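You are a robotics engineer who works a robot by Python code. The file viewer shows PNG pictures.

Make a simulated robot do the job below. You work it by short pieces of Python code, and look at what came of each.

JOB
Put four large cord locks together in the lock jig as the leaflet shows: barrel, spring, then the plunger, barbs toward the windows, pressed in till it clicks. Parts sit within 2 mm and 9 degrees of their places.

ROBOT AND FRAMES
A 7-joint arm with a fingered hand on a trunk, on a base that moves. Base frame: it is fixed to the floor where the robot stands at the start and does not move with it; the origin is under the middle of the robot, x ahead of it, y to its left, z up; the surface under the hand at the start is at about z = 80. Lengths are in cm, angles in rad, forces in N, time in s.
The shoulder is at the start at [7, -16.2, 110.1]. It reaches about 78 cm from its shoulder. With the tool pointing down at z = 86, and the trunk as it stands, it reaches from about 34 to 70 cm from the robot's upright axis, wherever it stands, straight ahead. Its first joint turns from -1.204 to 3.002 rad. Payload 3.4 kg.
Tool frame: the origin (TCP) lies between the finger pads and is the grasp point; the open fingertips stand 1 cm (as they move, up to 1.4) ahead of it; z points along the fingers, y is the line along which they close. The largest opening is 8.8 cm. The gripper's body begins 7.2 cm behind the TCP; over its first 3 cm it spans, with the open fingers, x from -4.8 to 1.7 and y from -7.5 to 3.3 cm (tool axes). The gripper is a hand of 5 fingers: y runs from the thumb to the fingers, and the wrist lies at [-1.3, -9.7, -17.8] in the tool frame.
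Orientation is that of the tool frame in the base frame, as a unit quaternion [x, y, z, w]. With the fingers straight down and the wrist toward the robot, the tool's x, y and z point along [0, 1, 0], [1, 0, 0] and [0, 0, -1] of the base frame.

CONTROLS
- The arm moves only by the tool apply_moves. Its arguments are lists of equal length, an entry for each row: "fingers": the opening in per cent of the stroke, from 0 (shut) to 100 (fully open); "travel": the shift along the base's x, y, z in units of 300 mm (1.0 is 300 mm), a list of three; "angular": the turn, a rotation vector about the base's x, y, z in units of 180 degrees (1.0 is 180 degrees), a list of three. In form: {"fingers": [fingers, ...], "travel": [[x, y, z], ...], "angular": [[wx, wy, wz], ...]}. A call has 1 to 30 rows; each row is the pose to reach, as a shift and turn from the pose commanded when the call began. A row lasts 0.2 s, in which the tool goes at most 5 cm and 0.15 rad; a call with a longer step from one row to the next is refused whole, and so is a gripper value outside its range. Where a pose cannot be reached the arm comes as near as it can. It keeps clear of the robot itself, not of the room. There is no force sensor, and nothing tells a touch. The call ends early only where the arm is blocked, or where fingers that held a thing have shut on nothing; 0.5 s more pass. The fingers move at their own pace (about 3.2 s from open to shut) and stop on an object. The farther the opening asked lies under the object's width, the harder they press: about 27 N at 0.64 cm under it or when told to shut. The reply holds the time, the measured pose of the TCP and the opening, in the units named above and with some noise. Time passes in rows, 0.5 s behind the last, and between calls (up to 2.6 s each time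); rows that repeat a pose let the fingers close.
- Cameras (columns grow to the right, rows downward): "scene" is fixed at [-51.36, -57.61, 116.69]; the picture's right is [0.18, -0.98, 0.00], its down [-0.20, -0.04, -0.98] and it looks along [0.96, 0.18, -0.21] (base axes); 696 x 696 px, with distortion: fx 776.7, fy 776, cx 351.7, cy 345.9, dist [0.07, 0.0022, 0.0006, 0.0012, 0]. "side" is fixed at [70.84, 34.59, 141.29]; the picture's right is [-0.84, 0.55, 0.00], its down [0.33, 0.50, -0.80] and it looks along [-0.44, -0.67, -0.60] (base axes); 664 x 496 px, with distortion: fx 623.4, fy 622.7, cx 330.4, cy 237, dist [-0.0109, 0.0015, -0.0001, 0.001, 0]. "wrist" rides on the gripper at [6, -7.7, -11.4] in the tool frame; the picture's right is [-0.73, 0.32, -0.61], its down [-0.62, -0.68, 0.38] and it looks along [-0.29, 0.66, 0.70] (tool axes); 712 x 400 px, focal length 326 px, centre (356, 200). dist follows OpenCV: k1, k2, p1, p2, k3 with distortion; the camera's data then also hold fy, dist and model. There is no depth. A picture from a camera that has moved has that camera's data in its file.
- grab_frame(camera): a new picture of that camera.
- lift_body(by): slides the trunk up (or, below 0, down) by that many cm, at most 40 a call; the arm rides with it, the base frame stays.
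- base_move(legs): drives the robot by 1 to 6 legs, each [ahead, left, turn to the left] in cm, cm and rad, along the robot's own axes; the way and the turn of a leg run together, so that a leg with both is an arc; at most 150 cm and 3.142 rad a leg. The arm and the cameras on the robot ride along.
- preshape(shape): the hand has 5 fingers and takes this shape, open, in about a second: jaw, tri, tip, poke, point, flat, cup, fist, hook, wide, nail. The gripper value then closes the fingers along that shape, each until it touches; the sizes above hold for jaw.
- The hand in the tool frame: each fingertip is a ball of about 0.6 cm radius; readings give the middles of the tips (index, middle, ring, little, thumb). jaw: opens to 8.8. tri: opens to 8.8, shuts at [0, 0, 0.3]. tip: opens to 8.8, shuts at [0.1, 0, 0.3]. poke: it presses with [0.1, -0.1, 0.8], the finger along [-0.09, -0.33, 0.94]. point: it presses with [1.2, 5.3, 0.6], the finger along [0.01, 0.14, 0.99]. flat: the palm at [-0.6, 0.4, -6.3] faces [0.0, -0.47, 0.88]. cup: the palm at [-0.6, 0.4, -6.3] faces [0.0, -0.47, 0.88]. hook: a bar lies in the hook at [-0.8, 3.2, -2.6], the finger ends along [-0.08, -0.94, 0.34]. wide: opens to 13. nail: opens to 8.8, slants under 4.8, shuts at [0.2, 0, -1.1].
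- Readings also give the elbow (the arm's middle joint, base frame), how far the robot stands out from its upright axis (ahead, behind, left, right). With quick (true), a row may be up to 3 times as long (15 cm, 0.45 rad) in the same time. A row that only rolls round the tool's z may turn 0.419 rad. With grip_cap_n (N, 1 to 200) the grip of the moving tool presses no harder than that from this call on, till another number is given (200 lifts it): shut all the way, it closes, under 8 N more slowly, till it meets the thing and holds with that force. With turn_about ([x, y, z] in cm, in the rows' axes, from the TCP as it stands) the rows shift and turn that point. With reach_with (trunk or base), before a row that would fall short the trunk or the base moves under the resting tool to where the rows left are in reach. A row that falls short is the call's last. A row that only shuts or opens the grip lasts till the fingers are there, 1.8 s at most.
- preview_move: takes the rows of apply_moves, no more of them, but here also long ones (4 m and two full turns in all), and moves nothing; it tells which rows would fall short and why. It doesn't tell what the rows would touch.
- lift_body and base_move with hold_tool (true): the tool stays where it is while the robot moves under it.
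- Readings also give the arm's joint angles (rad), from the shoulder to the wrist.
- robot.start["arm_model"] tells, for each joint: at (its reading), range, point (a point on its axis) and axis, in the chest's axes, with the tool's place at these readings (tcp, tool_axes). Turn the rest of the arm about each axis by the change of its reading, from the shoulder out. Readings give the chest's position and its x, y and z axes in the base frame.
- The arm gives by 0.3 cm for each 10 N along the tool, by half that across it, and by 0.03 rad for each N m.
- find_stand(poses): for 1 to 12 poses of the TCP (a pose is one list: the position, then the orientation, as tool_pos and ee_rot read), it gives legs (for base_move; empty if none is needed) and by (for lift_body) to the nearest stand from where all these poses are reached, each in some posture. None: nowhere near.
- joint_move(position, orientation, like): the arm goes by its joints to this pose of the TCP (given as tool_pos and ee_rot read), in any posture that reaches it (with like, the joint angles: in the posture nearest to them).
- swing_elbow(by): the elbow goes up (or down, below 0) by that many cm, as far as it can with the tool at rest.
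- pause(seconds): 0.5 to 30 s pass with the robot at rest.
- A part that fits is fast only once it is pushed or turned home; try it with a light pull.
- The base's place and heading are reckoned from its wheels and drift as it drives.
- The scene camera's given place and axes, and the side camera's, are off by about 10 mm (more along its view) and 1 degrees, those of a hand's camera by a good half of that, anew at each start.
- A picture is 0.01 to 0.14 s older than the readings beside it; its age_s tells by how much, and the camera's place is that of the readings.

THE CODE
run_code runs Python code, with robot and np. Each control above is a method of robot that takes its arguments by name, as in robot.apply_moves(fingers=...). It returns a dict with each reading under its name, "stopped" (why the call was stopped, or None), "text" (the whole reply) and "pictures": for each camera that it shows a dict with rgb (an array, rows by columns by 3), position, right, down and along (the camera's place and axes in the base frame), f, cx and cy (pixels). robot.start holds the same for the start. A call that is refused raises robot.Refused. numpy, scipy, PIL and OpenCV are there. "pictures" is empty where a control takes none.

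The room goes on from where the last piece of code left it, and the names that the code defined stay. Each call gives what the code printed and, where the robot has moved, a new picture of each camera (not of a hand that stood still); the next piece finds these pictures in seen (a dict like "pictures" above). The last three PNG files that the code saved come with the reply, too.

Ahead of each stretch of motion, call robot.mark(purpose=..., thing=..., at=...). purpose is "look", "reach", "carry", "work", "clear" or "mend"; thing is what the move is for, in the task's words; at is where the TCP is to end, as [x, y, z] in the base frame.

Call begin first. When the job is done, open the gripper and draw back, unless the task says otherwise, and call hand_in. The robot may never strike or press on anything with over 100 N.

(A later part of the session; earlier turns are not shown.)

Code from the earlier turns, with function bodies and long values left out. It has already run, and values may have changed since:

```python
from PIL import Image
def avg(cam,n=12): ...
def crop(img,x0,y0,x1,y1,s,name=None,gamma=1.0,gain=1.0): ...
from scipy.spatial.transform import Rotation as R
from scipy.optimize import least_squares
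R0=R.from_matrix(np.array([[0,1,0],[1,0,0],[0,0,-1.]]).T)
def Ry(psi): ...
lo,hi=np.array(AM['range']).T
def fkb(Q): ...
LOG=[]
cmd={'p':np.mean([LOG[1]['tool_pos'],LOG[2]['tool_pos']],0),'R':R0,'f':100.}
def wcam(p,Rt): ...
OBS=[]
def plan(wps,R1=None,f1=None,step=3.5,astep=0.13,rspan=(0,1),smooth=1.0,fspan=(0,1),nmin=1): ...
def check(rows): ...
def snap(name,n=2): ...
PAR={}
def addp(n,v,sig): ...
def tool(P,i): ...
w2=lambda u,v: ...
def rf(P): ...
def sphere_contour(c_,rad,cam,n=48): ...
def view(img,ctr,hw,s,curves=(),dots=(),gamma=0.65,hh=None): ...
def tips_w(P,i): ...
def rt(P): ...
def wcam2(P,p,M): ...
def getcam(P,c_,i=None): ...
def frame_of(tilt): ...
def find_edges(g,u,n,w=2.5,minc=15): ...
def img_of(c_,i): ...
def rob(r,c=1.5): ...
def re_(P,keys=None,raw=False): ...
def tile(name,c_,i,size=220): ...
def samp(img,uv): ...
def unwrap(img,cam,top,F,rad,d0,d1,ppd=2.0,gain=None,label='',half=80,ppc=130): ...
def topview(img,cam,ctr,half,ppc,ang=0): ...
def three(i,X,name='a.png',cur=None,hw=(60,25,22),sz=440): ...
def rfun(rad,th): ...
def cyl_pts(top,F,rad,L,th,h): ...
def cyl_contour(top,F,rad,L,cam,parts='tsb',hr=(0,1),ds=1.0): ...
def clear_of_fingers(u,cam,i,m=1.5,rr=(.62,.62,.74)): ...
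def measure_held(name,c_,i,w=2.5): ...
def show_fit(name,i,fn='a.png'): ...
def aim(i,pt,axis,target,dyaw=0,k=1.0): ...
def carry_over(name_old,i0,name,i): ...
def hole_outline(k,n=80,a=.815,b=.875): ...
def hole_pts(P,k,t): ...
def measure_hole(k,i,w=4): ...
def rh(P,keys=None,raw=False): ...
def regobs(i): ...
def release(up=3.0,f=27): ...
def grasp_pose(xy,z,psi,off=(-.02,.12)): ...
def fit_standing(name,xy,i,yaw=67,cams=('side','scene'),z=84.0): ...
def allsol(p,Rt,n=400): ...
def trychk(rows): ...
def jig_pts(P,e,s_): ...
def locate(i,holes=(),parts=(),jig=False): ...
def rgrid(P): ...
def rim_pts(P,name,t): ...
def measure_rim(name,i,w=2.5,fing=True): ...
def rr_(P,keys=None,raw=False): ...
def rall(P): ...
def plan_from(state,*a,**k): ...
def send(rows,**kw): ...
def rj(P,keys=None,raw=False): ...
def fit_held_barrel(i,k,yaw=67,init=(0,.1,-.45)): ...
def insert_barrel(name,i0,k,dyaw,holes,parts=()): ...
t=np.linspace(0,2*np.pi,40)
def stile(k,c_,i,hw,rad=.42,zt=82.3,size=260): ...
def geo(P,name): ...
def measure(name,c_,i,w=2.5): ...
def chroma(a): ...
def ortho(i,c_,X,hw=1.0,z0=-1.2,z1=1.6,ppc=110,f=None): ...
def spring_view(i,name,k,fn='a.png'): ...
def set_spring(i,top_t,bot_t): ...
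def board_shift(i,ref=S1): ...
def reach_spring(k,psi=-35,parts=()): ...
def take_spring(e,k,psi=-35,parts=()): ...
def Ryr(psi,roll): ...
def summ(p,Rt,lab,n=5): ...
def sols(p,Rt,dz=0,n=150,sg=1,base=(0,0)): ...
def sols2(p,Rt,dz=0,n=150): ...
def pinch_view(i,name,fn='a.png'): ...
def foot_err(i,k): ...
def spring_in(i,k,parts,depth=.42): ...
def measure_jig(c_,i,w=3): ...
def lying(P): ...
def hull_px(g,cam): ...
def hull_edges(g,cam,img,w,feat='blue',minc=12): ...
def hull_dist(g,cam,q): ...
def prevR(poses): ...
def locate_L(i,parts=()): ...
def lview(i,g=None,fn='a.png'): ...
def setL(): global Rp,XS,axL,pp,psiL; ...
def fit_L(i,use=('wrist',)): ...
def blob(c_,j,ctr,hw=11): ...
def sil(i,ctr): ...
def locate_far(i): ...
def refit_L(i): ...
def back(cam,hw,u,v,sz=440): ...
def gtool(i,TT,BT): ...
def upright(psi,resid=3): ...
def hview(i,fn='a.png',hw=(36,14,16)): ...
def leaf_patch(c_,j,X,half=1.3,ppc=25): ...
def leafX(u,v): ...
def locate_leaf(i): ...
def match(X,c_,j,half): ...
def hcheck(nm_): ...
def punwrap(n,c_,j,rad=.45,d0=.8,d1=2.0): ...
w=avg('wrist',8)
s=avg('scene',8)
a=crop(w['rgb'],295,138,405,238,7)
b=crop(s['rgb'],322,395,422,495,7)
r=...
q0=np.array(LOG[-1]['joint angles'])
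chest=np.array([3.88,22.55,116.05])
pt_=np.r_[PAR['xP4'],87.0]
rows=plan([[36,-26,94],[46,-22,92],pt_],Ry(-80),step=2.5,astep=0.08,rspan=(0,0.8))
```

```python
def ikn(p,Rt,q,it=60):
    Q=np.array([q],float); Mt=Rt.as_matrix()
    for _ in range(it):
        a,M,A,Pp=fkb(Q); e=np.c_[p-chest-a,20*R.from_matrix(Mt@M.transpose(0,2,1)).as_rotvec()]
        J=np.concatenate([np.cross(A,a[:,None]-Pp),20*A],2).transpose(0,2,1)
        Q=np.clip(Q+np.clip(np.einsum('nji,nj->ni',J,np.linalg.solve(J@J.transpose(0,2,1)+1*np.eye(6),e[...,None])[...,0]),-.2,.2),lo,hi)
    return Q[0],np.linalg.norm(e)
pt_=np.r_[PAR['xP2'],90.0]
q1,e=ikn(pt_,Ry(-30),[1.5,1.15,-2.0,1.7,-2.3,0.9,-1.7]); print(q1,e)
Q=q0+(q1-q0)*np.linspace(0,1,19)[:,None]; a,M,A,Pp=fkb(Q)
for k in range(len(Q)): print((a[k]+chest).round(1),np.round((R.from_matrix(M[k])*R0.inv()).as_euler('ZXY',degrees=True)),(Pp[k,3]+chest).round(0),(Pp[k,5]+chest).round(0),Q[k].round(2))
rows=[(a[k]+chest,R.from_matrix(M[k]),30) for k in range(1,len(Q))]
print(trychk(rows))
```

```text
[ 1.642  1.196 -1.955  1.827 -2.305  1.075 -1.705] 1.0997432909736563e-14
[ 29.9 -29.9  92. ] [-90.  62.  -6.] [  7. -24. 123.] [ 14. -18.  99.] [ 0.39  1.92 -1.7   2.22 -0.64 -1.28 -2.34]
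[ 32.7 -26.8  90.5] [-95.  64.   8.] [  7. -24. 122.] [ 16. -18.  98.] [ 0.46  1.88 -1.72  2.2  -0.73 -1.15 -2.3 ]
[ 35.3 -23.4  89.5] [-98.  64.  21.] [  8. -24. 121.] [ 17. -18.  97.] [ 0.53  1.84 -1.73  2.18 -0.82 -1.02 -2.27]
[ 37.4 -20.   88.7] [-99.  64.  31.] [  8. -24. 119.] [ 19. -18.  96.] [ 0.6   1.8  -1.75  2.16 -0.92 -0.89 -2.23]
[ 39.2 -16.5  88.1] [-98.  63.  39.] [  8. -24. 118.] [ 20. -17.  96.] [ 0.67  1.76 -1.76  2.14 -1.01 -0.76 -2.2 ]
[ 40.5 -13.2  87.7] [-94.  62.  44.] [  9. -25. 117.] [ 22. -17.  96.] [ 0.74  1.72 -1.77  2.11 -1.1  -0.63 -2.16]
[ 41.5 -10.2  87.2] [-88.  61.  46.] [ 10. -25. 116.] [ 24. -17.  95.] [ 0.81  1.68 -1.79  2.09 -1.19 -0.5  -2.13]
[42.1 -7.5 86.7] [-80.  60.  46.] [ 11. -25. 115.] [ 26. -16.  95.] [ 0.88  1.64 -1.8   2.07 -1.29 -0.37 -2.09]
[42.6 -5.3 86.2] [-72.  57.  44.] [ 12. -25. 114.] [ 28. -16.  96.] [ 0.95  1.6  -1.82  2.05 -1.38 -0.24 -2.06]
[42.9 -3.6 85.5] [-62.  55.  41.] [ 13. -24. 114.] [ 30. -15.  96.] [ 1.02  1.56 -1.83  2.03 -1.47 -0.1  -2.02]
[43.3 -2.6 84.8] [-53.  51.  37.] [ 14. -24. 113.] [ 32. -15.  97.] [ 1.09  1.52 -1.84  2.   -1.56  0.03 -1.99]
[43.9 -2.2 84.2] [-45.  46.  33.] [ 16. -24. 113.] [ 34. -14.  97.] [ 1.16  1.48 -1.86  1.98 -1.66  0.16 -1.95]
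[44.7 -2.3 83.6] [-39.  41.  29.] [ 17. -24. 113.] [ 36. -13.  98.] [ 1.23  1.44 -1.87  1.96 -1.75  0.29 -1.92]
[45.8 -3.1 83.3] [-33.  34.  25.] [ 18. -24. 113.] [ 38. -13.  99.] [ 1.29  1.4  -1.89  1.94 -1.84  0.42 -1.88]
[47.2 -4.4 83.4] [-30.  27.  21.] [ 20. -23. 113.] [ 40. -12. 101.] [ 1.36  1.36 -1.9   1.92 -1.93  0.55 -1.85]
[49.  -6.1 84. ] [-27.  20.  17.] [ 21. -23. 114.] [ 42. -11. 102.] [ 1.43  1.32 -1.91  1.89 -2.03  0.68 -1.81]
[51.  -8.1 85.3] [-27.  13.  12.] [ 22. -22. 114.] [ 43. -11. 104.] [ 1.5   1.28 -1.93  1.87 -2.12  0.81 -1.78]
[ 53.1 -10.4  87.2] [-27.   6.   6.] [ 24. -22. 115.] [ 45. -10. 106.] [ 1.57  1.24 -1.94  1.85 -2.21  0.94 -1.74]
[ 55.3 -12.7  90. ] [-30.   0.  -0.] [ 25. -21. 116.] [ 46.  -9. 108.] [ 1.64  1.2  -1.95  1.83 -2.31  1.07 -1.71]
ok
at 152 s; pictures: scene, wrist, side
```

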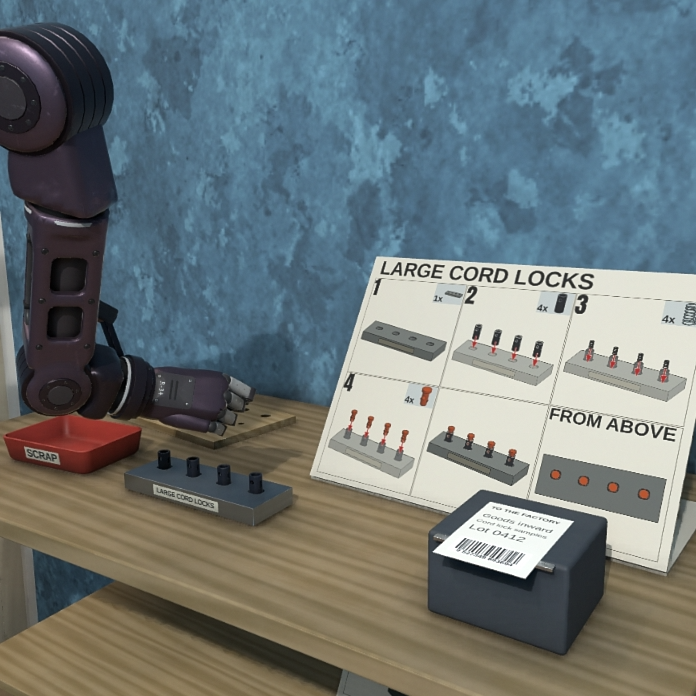

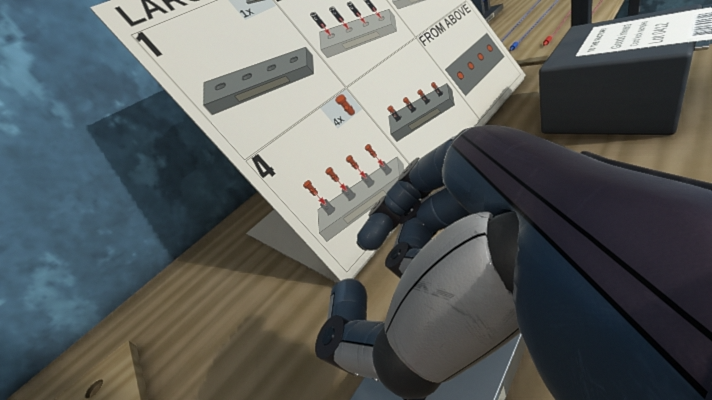

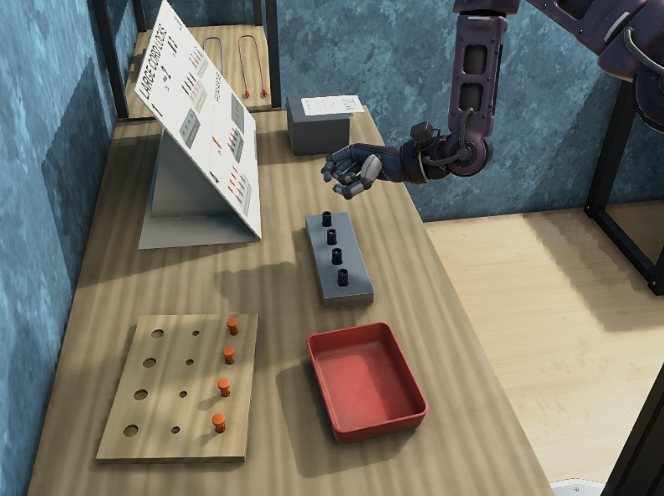

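```python
def jpath(q0,q1,P,w=np.array([1,1,1,1,.5,.5,.5])):
    """smoothest joint path whose TCP runs through the points P"""
    n=len(P); Qi=q0+(q1-q0)*np.linspace(0,1,n)[:,None]
    def res(x):
        Q=np.vstack([q0,x.reshape(-1,7),q1]); a,M,A,Pp=fkb(Q)
        dR=R.from_matrix(M[1:]@M[:-1].transpose(0,2,1)).as_rotvec()
        return np.r_[((a+chest-P)[1:-1]*0.5).ravel(),(np.diff(Q,axis=0)*w).ravel(),1.0*dR.ravel(),(np.diff(Q,2,axis=0)*2).ravel(),0.002*(Pp[:,3,2]+chest[2]-np.linspace(123,116,n))]
    s=least_squares(res,Qi[1:-1].ravel(),max_nfev=25); return np.vstack([q0,s.x.reshape(-1,7),q1])
u=np.linspace(0,1,19); pt_=np.r_[PAR['xP2'],89.0]
q1,e=ikn(pt_,Ry(-30),[1.5,1.15,-2.0,1.7,-2.3,0.9,-1.7])
p0=fkb(q0[None])[0][0]+chest
Pth=p0+(pt_-p0)*u[:,None]+np.outer(np.sin(np.pi*u**1.3),[0,0,2.5])
Q=jpath(q0,q1,Pth); a,M,A,Pp=fkb(Q)
for k in range(len(Q)): print((a[k]+chest).round(1),np.round((R.from_matrix(M[k])*R0.inv()).as_euler('ZXY',degrees=True)),(Pp[k,3]+chest).round(0),(Pp[k,5]+chest).round(0),Q[k].round(2))
rowsA=[(a[k]+chest,R.from_matrix(M[k]),30) for k in range(1,len(Q))]
print(np.linalg.norm(R.from_matrix(M[1:]@M[:-1].transpose(0,2,1)).as_rotvec(),axis=1).round(3))
print(trychk(rowsA))
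for rs in ((0,1),(0,.6),(.3,1)):
    rows=plan([[42,-21,93],pt_],Ry(-30),step=2.5,astep=0.09,rspan=rs); print(rs,len(rows),trychk(rows))
```

```text
[ 29.9 -29.9  92. ] [-90.  62.  -6.] [  7. -24. 123.] [ 14. -18.  99.] [ 0.39  1.92 -1.7   2.22 -0.64 -1.28 -2.34]
[ 31.3 -28.9  92. ] [-85.  62.  -3.] [  7. -23. 124.] [ 15. -20.  99.] [ 0.45  1.95 -1.73  2.19 -0.74 -1.15 -2.34]
[ 32.7 -27.9  92.1] [-79.  61.  -2.] [  6. -23. 124.] [ 15. -21.  99.] [ 0.52  1.96 -1.74  2.16 -0.84 -1.01 -2.34]
[ 34.1 -27.   92.2] [-73.  60.  -1.] [  5. -23. 124.] [ 16. -22. 100.] [ 0.59  1.98 -1.75  2.12 -0.94 -0.88 -2.33]
[ 35.5 -26.   92.4] [-67.  59.  -1.] [  4. -23. 123.] [ 17. -23. 100.] [ 0.67  1.98 -1.75  2.08 -1.04 -0.74 -2.32]
[ 36.9 -25.1  92.5] [-61.  58.  -0.] [  4. -23. 123.] [ 18. -24. 101.] [ 0.75  1.98 -1.75  2.04 -1.14 -0.6  -2.3 ]
[ 38.3 -24.1  92.7] [-56.  56.  -0.] [  4. -23. 122.] [ 20. -25. 102.] [ 0.84  1.96 -1.74  2.01 -1.24 -0.46 -2.27]
[ 39.8 -23.2  92.8] [-51.  54.  -0.] [  4. -23. 121.] [ 22. -25. 102.] [ 0.93  1.95 -1.73  1.98 -1.34 -0.32 -2.24]
[ 41.2 -22.2  92.9] [-46.  52.   0.] [  4. -24. 120.] [ 24. -25. 103.] [ 1.01  1.92 -1.72  1.95 -1.44 -0.18 -2.2 ]
[ 42.6 -21.3  92.9] [-42.  48.   1.] [  5. -24. 119.] [ 26. -25. 104.] [ 1.1   1.89 -1.72  1.93 -1.54 -0.04 -2.16]
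[ 44.  -20.3  92.8] [-39.  45.   1.] [  5. -24. 118.] [ 28. -25. 105.] [ 1.19  1.84 -1.71  1.92 -1.64  0.1  -2.11]
[ 45.4 -19.4  92.6] [-37.  41.   2.] [  7. -24. 117.] [ 31. -24. 106.] [ 1.27  1.79 -1.72  1.91 -1.74  0.23 -2.07]
[ 46.8 -18.4  92.4] [-35.  36.   3.] [  9. -24. 116.] [ 33. -23. 106.] [ 1.34  1.74 -1.73  1.9  -1.84  0.36 -2.02]
[ 48.2 -17.4  92. ] [-33.  31.   3.] [ 11. -25. 116.] [ 35. -21. 107.] [ 1.41  1.67 -1.75  1.9  -1.93  0.49 -1.97]
[ 49.7 -16.5  91.6] [-32.  25.   3.] [ 13. -24. 115.] [ 38. -20. 108.] [ 1.47  1.59 -1.77  1.89 -2.02  0.61 -1.91]
[ 51.1 -15.5  91. ] [-31.  20.   3.] [ 16. -24. 115.] [ 40. -17. 108.] [ 1.52  1.5  -1.81  1.88 -2.1   0.73 -1.86]
[ 52.5 -14.6  90.4] [-31.  13.   3.] [ 19. -24. 115.] [ 42. -15. 108.] [ 1.56  1.41 -1.85  1.87 -2.18  0.84 -1.8 ]
[ 53.9 -13.6  89.7] [-30.   7.   2.] [ 22. -23. 115.] [ 44. -12. 108.] [ 1.6   1.3  -1.9   1.84 -2.25  0.95 -1.75]
[ 55.3 -12.7  89. ] [-30.  -0.  -0.] [ 25. -21. 116.] [ 46.  -9. 107.] [ 1.62  1.19 -1.96  1.82 -2.33  1.06 -1.69]
[0.124 0.122 0.118 0.114 0.109 0.104 0.099 0.094 0.09  0.089 0.089 0.091 0.094 0.099 0.103 0.109 0.115 0.124]
would fall short: row 17, 18 (row 17: joint 2, 7 at its end (1 is at the shoulder); short by 1.3 cm and 0.087 rad; another posture of the ar
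(0, 1) 18 would fall short: row 14, 15, 16, 17, 18 (row 14: joint 2, 7 at its end (1 is at the shoulder); short by 0.7 cm and 0.035 rad; another postu
(0, 0.6) 23 would fall short: row 16, 17, 18, 19, 20, 21, 22, 23 (row 16: joint 2, 7 at its end (1 is at the shoulder); short by 0.5 cm and 0.052 rad; a
(0.3, 1) 22 would fall short: row 18, 19, 20, 21, 22 (row 18: joint 2, 7 at its end (1 is at the shoulder); short by 0.7 cm and 0.052 rad; another postu
at 152 s; pictures: scene, wrist, side
```

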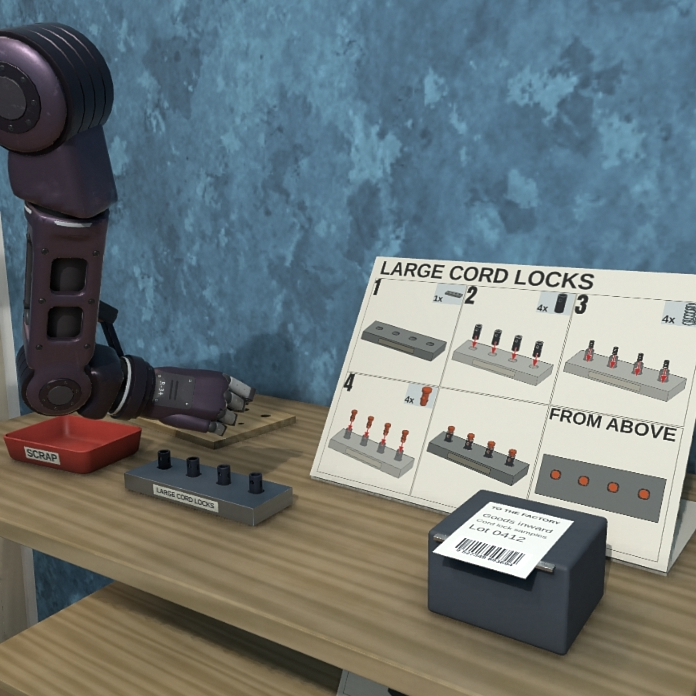

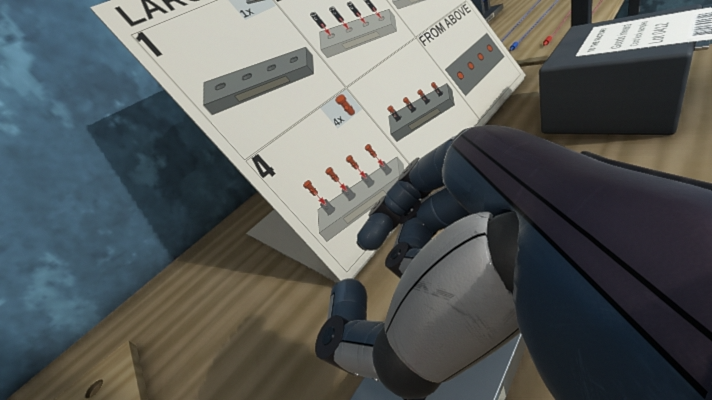

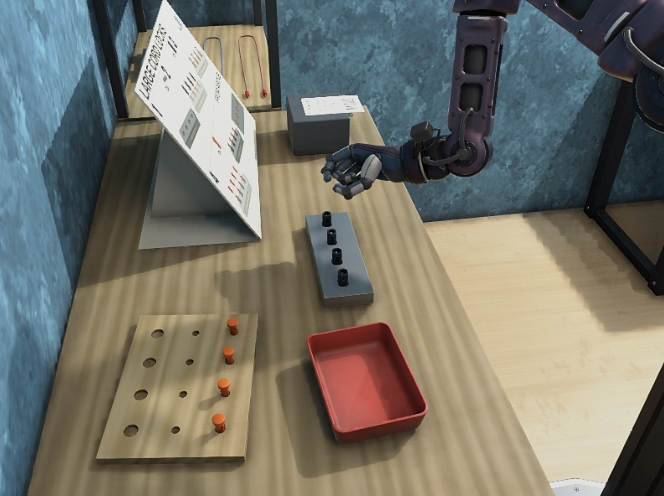

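```python
def fulltxt(rows):
    tr=[list(map(float,(np.array(p)-cmd['p'])/30)) for p,_,_ in rows]
    an=[list(map(float,(Rt*cmd['R'].inv()).as_rotvec()/np.pi)) for _,Rt,_ in rows]
    return robot.preview_move(fingers=[float(f) for _,_,f in rows],travel=tr,angular=an)
Ql=q0+(q1-q0)*u[:,None]; al,Ml,_,_=fkb(Ql); al=al+chest
tail=[(np.r_[PAR['xP2'],83.3],Ry(-30),30),(np.r_[PAR['xP2'],88],Ry(-30),30),(np.r_[27.45,-33.97,88],Ry(-35),30),(np.r_[27.45,-33.97,84.5],Ry(-35),30),(np.r_[PAR['xP3'],83.3],Ry(-8),30),(np.r_[PAR['xP4'],83.3],Ry(-72),30)]
def simik(rows,q):
    out=[];pp,Rp=cmd['p'],cmd['R']
    for p,Rt,_ in rows:
        for s_ in (.25,.5,.75,1): q,e=ikn(pp+(p-pp)*s_,R.from_rotvec((Rt*Rp.inv()).as_rotvec()*s_)*Rp,q,it=4)
        pp,Rp=p,Rt; out.append(q)
    return np.array(out)
cands={}
for b in (0,.3,.6,1.0):
    P_=Pth*(1-b)+al*b; P_[:,2]=92+(89-92)*u**2
    rows=[(P_[k],R.from_matrix(Ml[k]),30) for k in range(1,19)]; cands[b]=rows
    print(b,trychk(rows+tail),simik(rows,q0)[-1].round(2))
print(simik(rowsA,q0)[::3].round(2))
print(fulltxt(cands[1.0]).keys())
```

```text
0 ok [-0.93  2.57 -0.1   1.82 -2.59  0.39 -0.59]
0.3 ok [-0.93  2.57 -0.09  1.82 -2.58  0.39 -0.6 ]
0.6 ok [-0.92  2.57 -0.08  1.82 -2.56  0.4  -0.64]
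1.0 would fall short: row 16, 17, 18, 19, 20, 21, 24 (row 16: joint 2, 7 at its end (1 is at the shoulder); short by 0.4 cm and 0.035 rad; anoth [-0.97  2.57 -0.26  1.85  0.11 -0.35 -3.  ]
[[ 0.38  1.94 -1.68  2.19 -0.74 -1.17 -2.32]
 [ 0.38  1.97 -1.57  2.08 -1.05 -0.85 -2.23]
 [ 0.39  1.95 -1.39  1.98 -1.34 -0.54 -2.11]
 [ 0.38  1.88 -1.14  1.92 -1.5  -0.17 -2.11]
 [-0.45  2.1  -0.43  1.9  -0.95 -0.19 -2.53]
 [-0.84  2.57 -0.33  1.87 -0.59 -0.31 -2.56]]
dict_keys(['stopped', 'text', 'would fall short', 'fingertips at the last pose, as now bent (base frame)', 'pictures'])
at 152 s; pictures: scene, wrist, side
```

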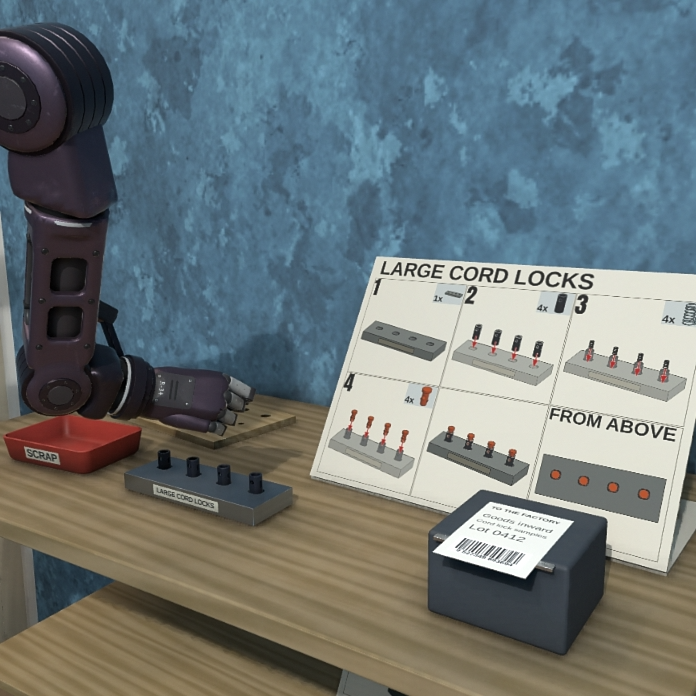

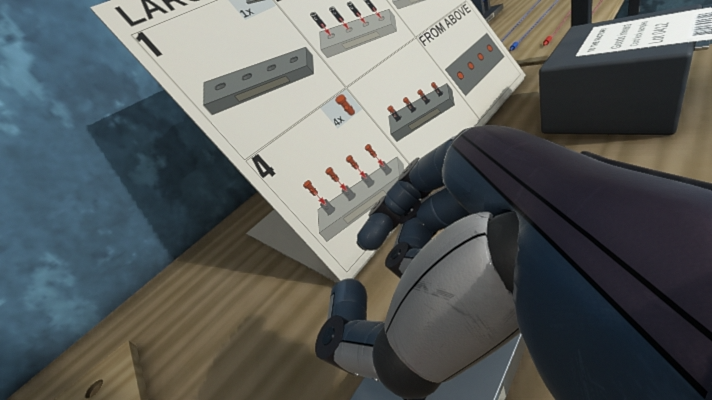

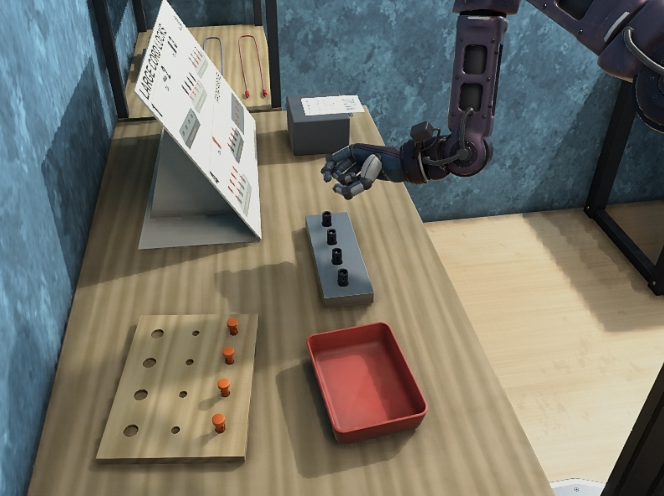

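```python
def simik(rows,q,st=None):
    out=[];pp,Rp=(cmd['p'],cmd['R']) if st is None else st
    for p,Rt,_ in rows:
        n=int(max(4,np.linalg.norm(p-pp)/.5,(Rt*Rp.inv()).magnitude()/.03))
        for s_ in np.arange(1,n+1)/n: q,e=ikn(pp+(p-pp)*s_,R.from_rotvec((Rt*Rp.inv()).as_rotvec()*s_)*Rp,q,it=3)
        pp,Rp=p,Rt; out.append(q)
    return np.array(out)
S=simik(cands[0]+tail,q0); print(S.round(2))
Qa,Ea=allsol(p0,R.from_matrix(Ml[0]),800); m=(Qa[:,5]<0)&(Qa[:,2]<0)
for k in np.where(m)[0][::6]: print(Qa[k].round(2),Ea[k].round(0))
# joint_move candidates
hp=np.array([[x,y,z] for x in(-4.8,2) for y in(-3,3) for z in(-6,0)])
for pe,psi,ql in (([40,-24,93],-35,[1.5,1.7,-2,2.1,-2.4,.9,-1.8]),([45,-20,95],-35,[1.5,1.5,-2,2.1,-2.4,.9,-1.8]),([35,-26,92],-35,[1.45,1.9,-2,2.2,-2.5,.8,-1.9]),([55.3,-12.7,94],-30,q1)):
    qq,e=ikn(np.array(pe,float),Ry(psi),ql); a,M,A,Pp=fkb(q0+(qq-q0)*u[:,None]); a=a+chest
    d=np.array(pe)-p0; d/=np.linalg.norm(d)
    print(pe,qq.round(2),'min z',a[:,2].min().round(1),(a[:,None]+np.einsum('nij,kj->nki',M,hp))[...,2].min().round(1),'dev',np.linalg.norm(np.cross(a-p0,d),axis=1).max().round(1),a[9].round(0))
```

```text
[[ 0.4   1.96 -1.7   2.17 -0.79 -1.1  -2.19]
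 [ 0.41  1.97 -1.69  2.1  -0.98 -0.95 -2.02]
 [ 0.42  1.96 -1.66  2.01 -1.21 -0.82 -1.81]
 [ 0.42  1.94 -1.61  1.91 -1.47 -0.73 -1.57]
 [ 0.38  1.91 -1.53  1.81 -1.75 -0.68 -1.32]
 [ 0.31  1.87 -1.41  1.72 -2.03 -0.67 -1.09]
 [ 0.22  1.84 -1.26  1.63 -2.29 -0.68 -0.88]
 [ 0.13  1.8  -1.07  1.55 -2.56 -0.68 -0.69]
 [ 0.02  1.76 -0.86  1.49 -2.84 -0.69 -0.49]
 [-0.38  1.8  -0.48  1.45 -2.86 -0.7  -0.47]
 [-0.62  1.91 -0.29  1.44 -2.86 -0.69 -0.51]
 [-0.72  2.01 -0.23  1.46 -2.86 -0.64 -0.53]
 [-0.76  2.12 -0.21  1.5  -2.86 -0.54 -0.55]
 [-0.79  2.22 -0.2   1.56 -2.86 -0.41 -0.54]
 [-0.81  2.33 -0.19  1.63 -2.86 -0.25 -0.53]
 [-0.84  2.45 -0.18  1.7  -2.84 -0.06 -0.5 ]
 [-0.88  2.57 -0.17  1.77 -2.79  0.14 -0.46]
 [-0.93  2.57 -0.1   1.82 -2.6   0.39 -0.57]
 [-1.12  2.54  0.06  1.73 -2.62  0.5  -0.66]
 [-0.95  2.57 -0.03  1.8  -2.52  0.44 -0.73]
 [ 0.56  2.07 -1.53  1.89 -2.86  0.18 -1.33]
 [ 0.75  1.98 -1.7   1.84 -2.86  0.22 -1.4 ]
 [ 0.64  1.3  -0.96  1.68 -2.25  0.76 -2.43]
 [ 0.75  1.17 -1.01  1.68 -2.53  1.41 -1.35]]
[ 2.02  2.57 -2.32  2.22 -0.19 -0.66  2.55] [-11. -12. 103.]
[ 1.8   2.4  -2.35  2.22 -0.41 -0.75  2.96] [ -9. -16. 109.]
[ 1.78  2.38 -2.35  2.22 -0.43 -0.76  3.  ] [ -9. -16. 110.]
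[ 1.78  2.38 -2.35  2.22 -0.43 -0.76  3.  ] [ -9. -16. 110.]
[ 1.78  2.38 -2.35  2.22 -0.43 -0.76  3.  ] [ -9. -16. 110.]
[ 1.78  2.38 -2.35  2.22 -0.43 -0.76  3.  ] [ -9. -16. 110.]
[ 1.57  2.24 -2.33  2.22 -0.55 -0.87 -3.  ] [ -7. -19. 114.]
[ 1.57  2.24 -2.33  2.22 -0.55 -0.87 -3.  ] [ -7. -19. 114.]
[ 1.57  2.24 -2.33  2.22 -0.55 -0.87 -3.  ] [ -7. -19. 114.]
[ 1.49  2.2  -2.31  2.22 -0.58 -0.91 -2.92] [ -6. -20. 116.]
[ 1.12  2.04 -2.16  2.22 -0.64 -1.07 -2.64] [ -1. -22. 120.]
[ 0.69  1.95 -1.91  2.22 -0.65 -1.21 -2.44] [  4. -23. 122.]
[ 0.56  1.94 -1.82  2.22 -0.64 -1.24 -2.39] [  6. -23. 123.]
[ 0.37  1.92 -1.69  2.22 -0.64 -1.29 -2.33] [  8. -23. 123.]
[ 0.09  1.92 -1.49  2.22 -0.62 -1.35 -2.24] [ 10. -23. 124.]
[40, -24, 93] [ 1.6   1.82 -1.8   2.1  -2.25  1.05 -2.04] min z 89.6 86.4 dev 12.7 [ 39. -11.  91.]
[45, -20, 95] [ 1.71  1.63 -1.82  2.09 -2.24  1.2  -1.92] min z 89.4 85.6 dev 14.8 [41. -7. 91.]
[35, -26, 92] [ 1.47  1.98 -1.75  2.14 -2.25  0.91 -2.1 ] min z 90.1 87.4 dev 9.3 [ 38. -13.  92.]
[55.3, -12.7, 94] [ 1.73  1.22 -1.92  1.86 -2.22  1.15 -1.78] min z 86.0 81.8 dev 16.5 [44. -3. 87.]
at 152 s; pictures: none, as the robot has not moved
```

```python
THING='plunger'
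pe=np.array([41.,-22.5,95.]); qq,e=ikn(pe,Ry(-32),[1.5,1.7,-2,2.1,-2.4,.9,-1.8]); a,M,A,Pp=fkb(q0+(qq-q0)*u[:,None]); a=a+chest
print(qq,(a[:,None]+np.einsum('nij,kj->nki',M,hp))[...,2].min())
robot.mark(purpose='reach',thing='plunger',at=[float(PAR['xP2'][0]),float(PAR['xP2'][1]),83.35])
r=robot.joint_move(position=[float(v) for v in pe],orientation=[float(v) for v in Ry(-32).as_quat()],like=[float(v) for v in qq]); print(r['text'])
cmd.update(p=pe.copy(),R=Ry(-32)); r['cmd']=dict(cmd); LOG.append(r)
if not r['stopped'] and np.linalg.norm(np.array(r['tool_pos'])-pe)<1:
    r=robot.preshape(shape='tri'); cmd['f']=100; r['cmd']=dict(cmd); LOG.append(r); print(r['text'])
```

```text
[ 1.646  1.799 -1.756  2.128 -2.195  1.11  -2.093] 86.99953472865454
t: 155.6
tool_pos: [40.95, -22.44, 95.0]
ee_rot: [0.874, 0.485, 0.001, -0.001]
finger_gap: 1.75
shape: nail
fingertips: [[0.19, 1.46, -1.02], [-0.83, -0.31, -3.92], [-2.15, -0.67, -4.69], [-3.0, -0.69, -5.2], [0.24, -1.44, -1.19]]
joint angles: [1.513, 1.794, -1.642, 2.136, -2.19, 1.089, -2.07]
elbow: [7.21, -24.25, 116.05]
trunk travel left (down, up): [-64.8, 29.2]
robot x, y, heading: [3.94, 22.8, -0.005]
stands out: [41.8, 26.1, 26.1, 53.1]
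chest position: [3.83, 22.44, 115.94]
chest axes: [[1.0, -0.0004, 0.0002], [0.0004, 1.0, 0.0025], [-0.0002, -0.0025, 1.0]]
t: 156.5
tool_pos: [40.93, -22.45, 94.98]
ee_rot: [0.874, 0.485, 0.001, -0.001]
finger_gap: 7.88
shape: tri
fingertips: [[0.59, 4.88, 0.16], [-0.81, 4.48, 0.35], [-2.15, -0.67, -4.69], [-3.0, -0.69, -5.2], [0.04, -4.84, 0.23]]
joint angles: [1.513, 1.796, -1.642, 2.135, -2.19, 1.087, -2.07]
elbow: [6.84, -24.09, 115.88]
trunk travel left (down, up): [-64.8, 29.2]
robot x, y, heading: [3.94, 22.8, -0.005]
stands out: [42.6, 26.1, 26.1, 53.1]
chest position: [3.83, 22.44, 115.94]
chest axes: [[1.0, -0.0004, 0.0002], [0.0004, 1.0, 0.0025], [-0.0002, -0.0025, 1.0]]
at 157 s; pictures: scene, wrist, side
```

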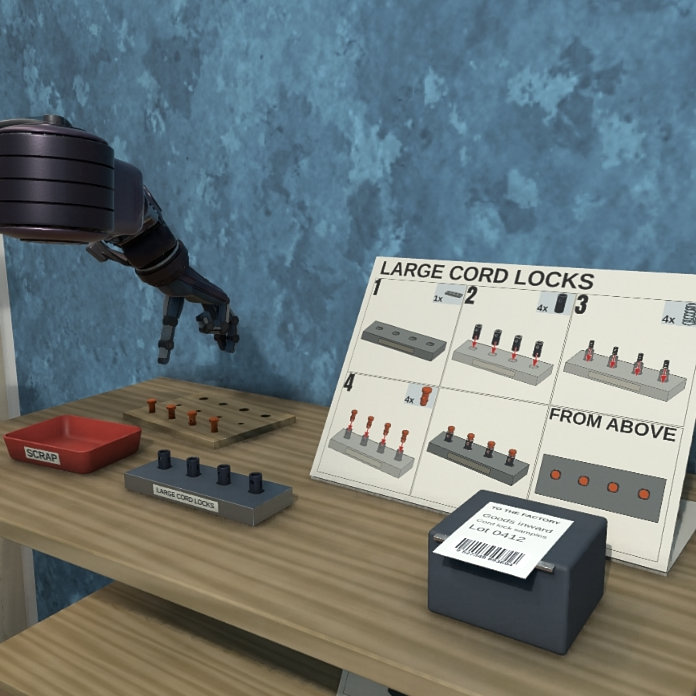

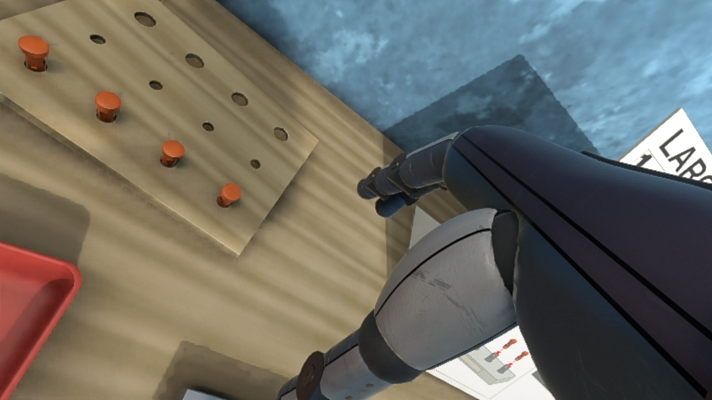

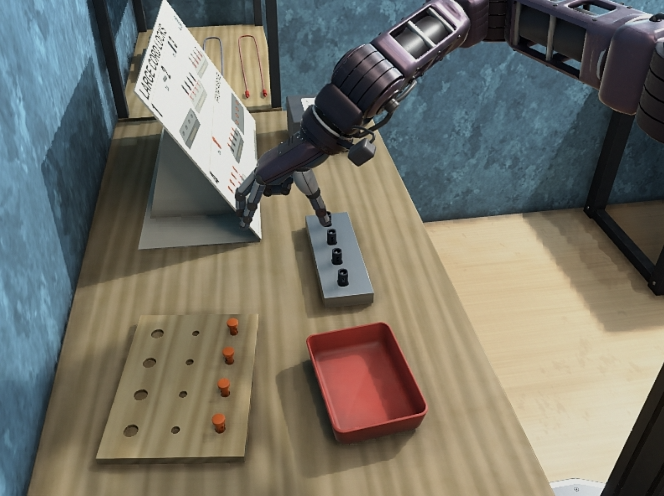

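```python
snap('pre P2'); regobs(58)
for r in LOG:
    if r.get('shape')=='tri' and r['finger_gap']<3: print(r['t'],r['cmd']['f'],r['finger_gap'],[r['fingertips'][i] for i in (0,1,4)],np.round(np.array(r['tool_pos'])-r['cmd']['p'],2))
for i in range(20,58):
    if f'o{i}' in PAR: 
        p,M=tool(PAR,i); print(i,OBS[i]['name'],OBS[i]['cmd']['p'].round(1),(p-OBS[i]['cmd']['p']).round(2),(p-OBS[i]['r']['tool_pos']).round(2))
locate(58,parts=('P1','P2','P3','P4'))
```

```text
58 pre P2 tcp from cam - cmd [-0.007 -0.107 -0.141] [0.001 0.    0.003]
12.5 33.0 2.95 [[0.68, 2.06, 0.2], [-0.8, 2.13, 0.33], [-0.02, -2.08, 0.2]] [ 0.04 -0.14 -0.09]
15.2 0.0 1.06 [[0.81, 0.88, 0.26], [-0.76, 0.98, 0.34], [0.02, -0.99, 0.17]] [ 0.   -0.02 -0.09]
18.6 0.0 1.02 [[0.81, 0.88, 0.26], [-0.76, 0.98, 0.34], [0.02, -0.99, 0.17]] [-0.08 -0.09 -0.11]
19.6 0.0 1.02 [[0.81, 0.88, 0.26], [-0.76, 0.98, 0.34], [0.02, -0.99, 0.17]] [-0.02  0.05  0.18]
21.3 0.0 1.02 [[0.64, 0.94, 0.29], [-0.71, 0.99, 0.24], [0.02, -0.99, 0.17]] [0.06 0.06 0.18]
23.4 27.0 2.21 [[0.77, 1.78, 0.38], [-0.77, 1.81, 0.25], [-0.03, -1.89, 0.34]] [0.1  0.03 0.17]
27.9 30.0 2.35 [[0.77, 1.78, 0.38], [-0.66, 1.88, 0.24], [-0.02, -1.99, 0.37]] [-0.01  0.09  0.03]
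29.5 0.0 0.68 [[0.76, 0.92, 0.39], [-0.81, 1.11, 0.34], [0.03, -0.91, 0.24]] [-0.01  0.13  0.  ]
34.7 0.0 0.79 [[0.64, 0.85, 0.3], [-0.81, 1.0, 0.26], [0.02, -1.1, 0.21]] [0.19 0.04 0.16]
35.6 0.0 0.79 [[0.64, 0.85, 0.3], [-0.81, 1.0, 0.26], [0.02, -1.1, 0.21]] [ 0.1  -0.13  0.14]
37.3 0.0 0.8 [[0.64, 0.85, 0.3], [-0.81, 1.0, 0.26], [0.02, -1.1, 0.21]] [ 0.11 -0.07  0.07]
38.7 19.0 1.68 [[0.68, 1.43, 0.34], [-0.86, 1.47, 0.31], [0.01, -1.52, 0.19]] [0.03 0.07 0.02]
47.5 29.0 2.51 [[0.67, 1.87, 0.23], [-0.84, 1.85, 0.3], [0.03, -1.92, 0.16]] [0.17 0.09 0.09]
49.4 0.0 0.75 [[0.85, 0.78, 0.32], [-0.62, 0.78, 0.29], [-0.04, -1.03, 0.08]] [0.04 0.03 0.07]
53.6 0.0 0.72 [[0.85, 0.78, 0.32], [-0.62, 0.78, 0.29], [-0.04, -1.03, 0.08]] [-0.04 -0.01  0.24]
54.4 0.0 0.72 [[0.85, 0.78, 0.32], [-0.62, 0.78, 0.29], [-0.04, -1.03, 0.08]] [-0.06  0.01  0.2 ]
56.0 0.0 0.71 [[0.72, 0.8, 0.37], [-0.62, 0.78, 0.29], [0.03, -1.16, 0.16]] [0.04 0.05 0.27]
57.4 22.0 1.93 [[0.82, 1.62, 0.34], [-0.67, 1.49, 0.28], [0.07, -1.72, 0.18]] [ 0.11 -0.09  0.24]
61.6 29.0 2.46 [[0.83, 1.81, 0.36], [-0.71, 1.81, 0.27], [-0.01, -1.86, 0.22]] [ 0.   -0.19  0.17]
63.2 0.0 0.82 [[0.71, 0.7, 0.45], [-0.8, 0.85, 0.3], [0.02, -1.09, 0.25]] [0.04 0.01 0.24]
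67.2 0.0 0.72 [[0.72, 0.73, 0.34], [-0.8, 0.85, 0.3], [-0.03, -1.1, 0.17]] [0.13 0.12 0.06]
67.8 0.0 0.72 [[0.72, 0.73, 0.34], [-0.8, 0.85, 0.3], [-0.03, -1.1, 0.17]] [ 0.03 -0.15  0.12]
69.2 0.0 0.73 [[0.72, 0.73, 0.34], [-0.8, 0.85, 0.3], [-0.03, -1.1, 0.17]] [ 0.16 -0.03  0.16]
71.3 22.0 1.99 [[0.73, 1.46, 0.25], [-0.69, 1.59, 0.24], [-0.02, -1.58, 0.12]] [0.1  0.09 0.17]
20 S4 grip [ 54.4 -23.9  82.1] [0.01 0.04 0.14] [-0.16 -0.03 -0.03]
21 S4 over BJ4 [ 27.4 -34.   86.4] [-0.01  0.02 -0.1 ] [-0.09 -0.04 -0.02]
22 S mouth [ 27.5 -34.1  85.8] [ 0.09 -0.04 -0.05] [-0.03 -0.01  0.03]
23 S in [ 27.4 -34.1  85.2] [ 0.19 -0.04  0.03] [-0.02  0.07 -0.02]
24 S released [ 27.4 -34.1  85.2] [ 0.19 -0.04  0.03] [-0.01  0.07 -0.03]
25 S3 around [ 57.  -19.6  82.1] [0.21 0.15 0.07] [0.08 0.03 0.02]
26 dropped [ 37.1 -27.   87.8] [-0.04  0.   -0.09] [-0.04  0.   -0.09]
27 S2 hover nail [ 59.5 -15.5  84.2] [ 0.11 -0.03 -0.01] [-0.15 -0.12 -0.01]
28 S2 around [ 59.4 -15.5  80.8] [ 0.07 -0.13  0.01] [-0.27 -0.05 -0.04]
29 S2 grip [ 59.4 -15.4  80.7] [ 0.09 -0.08 -0.05] [-0.1  -0.08 -0.06]
30 S2 lifted [ 59.4 -15.4  82.3] [ 0.2  -0.04 -0.25] [-0.04 -0.03 -0.01]
31 S2 over BJ2 [ 31.2 -25.4  84.7] [-0.03 -0.09 -0.12] [-0.09 -0.01 -0.01]
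32 S mouth [ 31.3 -25.4  84.4] [ 0.14 -0.02 -0.16] [0.05 0.08 0.02]
33 S mouth [ 31.1 -25.5  84.3] [ 0.09 -0.03 -0.15] [ 0.05  0.04 -0.03]
34 S in [ 31.1 -25.5  83.9] [ 0.08  0.   -0.1 ] [-0.09 -0.03 -0.03]
35 S released [ 31.1 -25.5  83.9] [ 0.08  0.01 -0.12] [-0.08 -0.03 -0.05]
36 S1 around [ 62.  -11.2  80.7] [ 0.25 -0.11 -0.  ] [-0.2  -0.11 -0.01]
37 S1 grip [ 61.9 -11.2  80.7] [ 0.22 -0.01 -0.04] [-0.01 -0.03 -0.  ]
38 S1 over BJ1 [ 33.1 -21.   84.7] [ 0.07 -0.17 -0.01] [-0.02  0.   -0.12]
39 S mouth [ 33.1 -20.9  84.1] [ 0.1  -0.15  0.01] [ 0.04 -0.05 -0.12]
40 S in [ 33.1 -20.9  83.6] [ 0.04 -0.15  0.  ] [ 0.01 -0.04 -0.1 ]
41 S released [ 33.1 -20.9  83.6] [ 0.04 -0.15 -0.02] [ 0.01 -0.03 -0.12]
42 L hover [ 41.8 -27.3  81.4] [ 0.   -0.13 -0.16] [-0.03 -0.05 -0.05]
43 L hover [ 43.1 -32.3  82.1] [ 0.04  0.16 -0.02] [-0.09  0.02 -0.04]
44 L low [ 43.2 -32.6  80.7] [ 0.01  0.04 -0.19] [ 0.09  0.   -0.12]
45 L down [ 43.2 -32.6  79.9] [ 0.04  0.13 -0.13] [ 0.   -0.01 -0.2 ]
46 L grip [ 43.3 -32.6  79.8] [ 0.05  0.18 -0.03] [-0.02 -0.09 -0.26]
47 L lifted [ 43.3 -32.6  81. ] [ 0.05  0.16 -0.26] [-0.07 -0.04 -0.08]
48 L lifted2 [ 43.3 -32.6  82. ] [ 0.06  0.14 -0.14] [-0.08  0.01 -0.03]
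49 L mid [ 37.5 -29.   87.5] [0.   0.12 0.  ] [-0.16  0.01 -0.02]
50 L over BJ3 [ 29.9 -30.2  85.9] [-0.02  0.15 -0.08] [ 0.13 -0.01 -0.09]
51 L mouth [ 29.9 -30.2  84.6] [ 0.12  0.23 -0.01] [-0.01 -0.07 -0.14]
52 L mouth2 [ 29.7 -30.2  84.5] [0.22 0.23 0.01] [ 0.   -0.05 -0.01]
53 L mouth3 [ 29.6 -30.3  84.5] [ 0.1   0.15 -0.03] [ 0.05 -0.03 -0.05]
54 L in1 [ 29.7 -30.2  84.2] [0.1  0.17 0.03] [ 0.06 -0.01 -0.12]
55 L in2 [ 29.7 -30.2  83.9] [0.05 0.18 0.16] [-0.05 -0.14 -0.16]
56 L released [ 29.7 -30.2  83.9] [0.11 0.27 0.03] [ 0.03 -0.1  -0.12]
57 up [ 29.7 -30.2  91.9] [ 0.17  0.2  -0.11] [-0.03 -0.03 -0.07]
located 58 fit-cmd [-0.035  0.012 -0.071] [ 0.002 -0.     0.002] res [0.11, 0.05, 0.07, 0.09]
at 157 s; pictures: none, as the robot has not moved
```

```python
CO=np.array([0.0,0.0,0.02])
pg,Rg=grasp_pose(PAR['xP2'],83.25,-30,off=(-.02,.1))
robot.mark(purpose='reach',thing='plunger',at=[float(a) for a in pg])
rows=plan([pg+[-.3,-.2,4.0],pg],Rg,29,step=2.2,astep=0.1,smooth=1.2,fspan=(0,.35))
print(len(rows),trychk(rows)); print(simik(rows,np.array(LOG[-1]['joint angles'])).round(2))
check(rows); r=send(rows,grip_cap_n=10)
snap('P2 around'); i=len(OBS)-1; regobs(i); locate(i,parts=('P1','P2','P3'))
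p,M=tool(PAR,i); print('P2 top in tool',M.T@(geo(PAR,'P2')[0]-p))
three(i,geo(PAR,'P2')[0]-[0,0,.5],cur=[cyl_pts(*geo(PAR,'P2'),t,0*t)]);
```

```text
12 ok
[[ 1.51  1.77 -1.66  2.12 -2.21  1.08 -2.04]
 [ 1.5   1.71 -1.67  2.11 -2.24  1.09 -1.99]
 [ 1.49  1.65 -1.69  2.09 -2.27  1.09 -1.94]
 [ 1.48  1.58 -1.71  2.06 -2.3   1.09 -1.89]
 [ 1.46  1.51 -1.72  2.02 -2.33  1.09 -1.84]
 [ 1.45  1.44 -1.73  1.99 -2.35  1.1  -1.8 ]
 [ 1.44  1.37 -1.73  1.94 -2.36  1.09 -1.77]
 [ 1.42  1.31 -1.74  1.89 -2.38  1.09 -1.74]
 [ 1.41  1.24 -1.74  1.84 -2.39  1.08 -1.72]
 [ 1.37  1.19 -1.75  1.79 -2.42  1.05 -1.68]
 [ 1.34  1.16 -1.77  1.75 -2.45  1.02 -1.66]
 [ 1.32  1.15 -1.77  1.73 -2.47  1.   -1.64]]
t 160.0 stop None cmd [ 55.233 -12.599  83.23 ] err [ 0.227 -0.001  0.02 ] rot [-0.001  0.002 -0.004] gap 2.52 tips [[0.67, 1.86, 0.4], [-0.82, 1.89, 0.27], [-0.01, -1.89, 0.24]] q [ 1.34  1.15 -1.79  1.73 -2.46  1.   -1.63]
59 P2 around tcp from cam - cmd [ 0.129 -0.023 -0.047] [-0.001  0.003 -0.003]
located 59 fit-cmd [ 0.104 -0.085 -0.074] [-0.001  0.002 -0.004] res [0.05, 0.06]
P2 top in tool [ 0.002 -0.033  0.078]
at 160 s; pictures: scene, wrist, side, a.png
```

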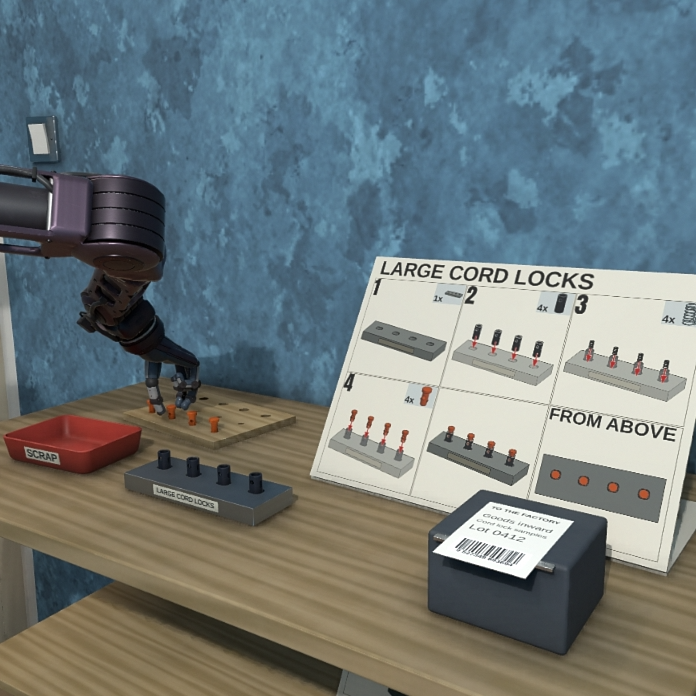

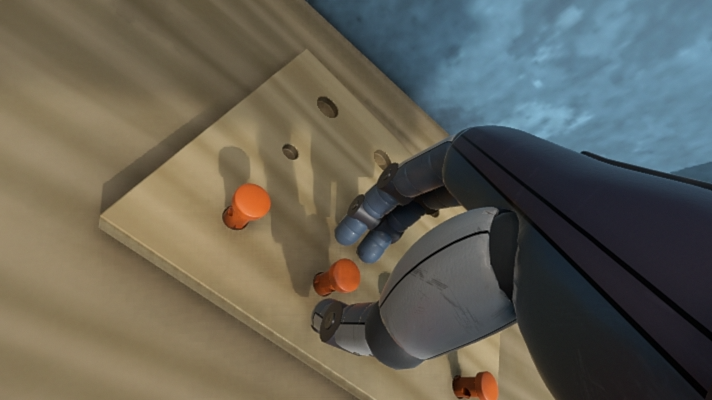

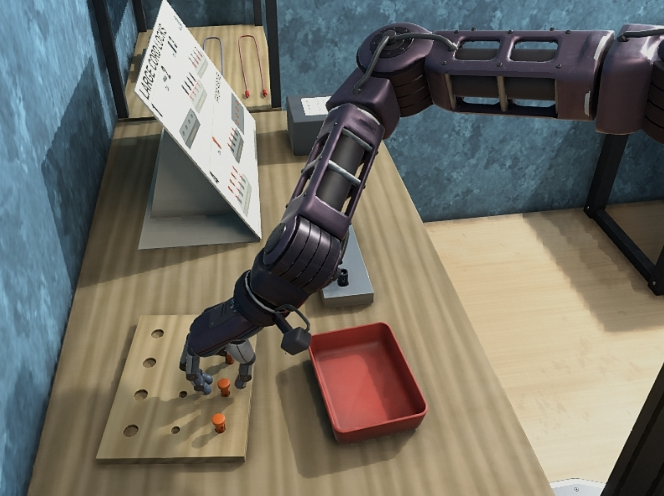

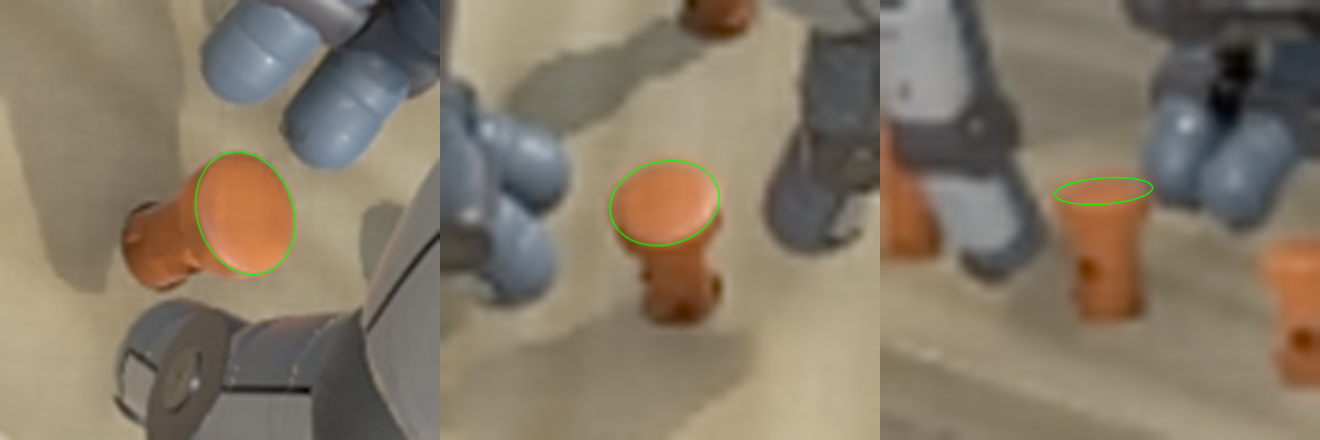

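```python
pg2=cmd['p']+M@np.array([0,-.1,-.08])
r=send([(pg2,cmd['R'],24),(pg2,cmd['R'],0)],grip_cap_n=10)
snap('P2 grip'); i=len(OBS)-1; regobs(i); locate(i,parts=('P1','P4'))
p,M=tool(PAR,i); print('P2 top in tool',M.T@(geo(PAR,'P2')[0]-p))
def tipc(i,rr=.6): return [(c+rr*np.c_[np.cos(t),np.sin(t),0*t],(255,255,0)) for c in tips_w(PAR,i)]
a=three(i,geo(PAR,'P2')[0]-[0,0,.5],name=None,cur=[cyl_pts(*geo(PAR,'P2'),t,0*t)]+tipc(i));b=three(i,geo(PAR,'P2')[0]-[0,0,.5],name=None)
Image.fromarray(np.vstack([a,b])).save('a.png')
```

```text
t 161.9 stop None cmd [ 55.147 -12.549  83.31 ] err [ 0.143 -0.201  0.02 ] rot [-0.001  0.002 -0.004] gap 0.63 tips [[0.89, 0.83, 0.34], [-0.75, 0.88, 0.26], [0.05, -0.97, 0.27]] q [ 1.34  1.15 -1.79  1.74 -2.46  1.01 -1.63]
60 P2 grip tcp from cam - cmd [ 0.038 -0.181 -0.033] [-0.     0.002 -0.003]
located 60 fit-cmd [ 0.053 -0.166 -0.015] [-0.     0.001 -0.004] res [0.03, 0.08]
P2 top in tool [0.097 0.07  0.217]
at 162 s; pictures: scene, wrist, side, a.png
```

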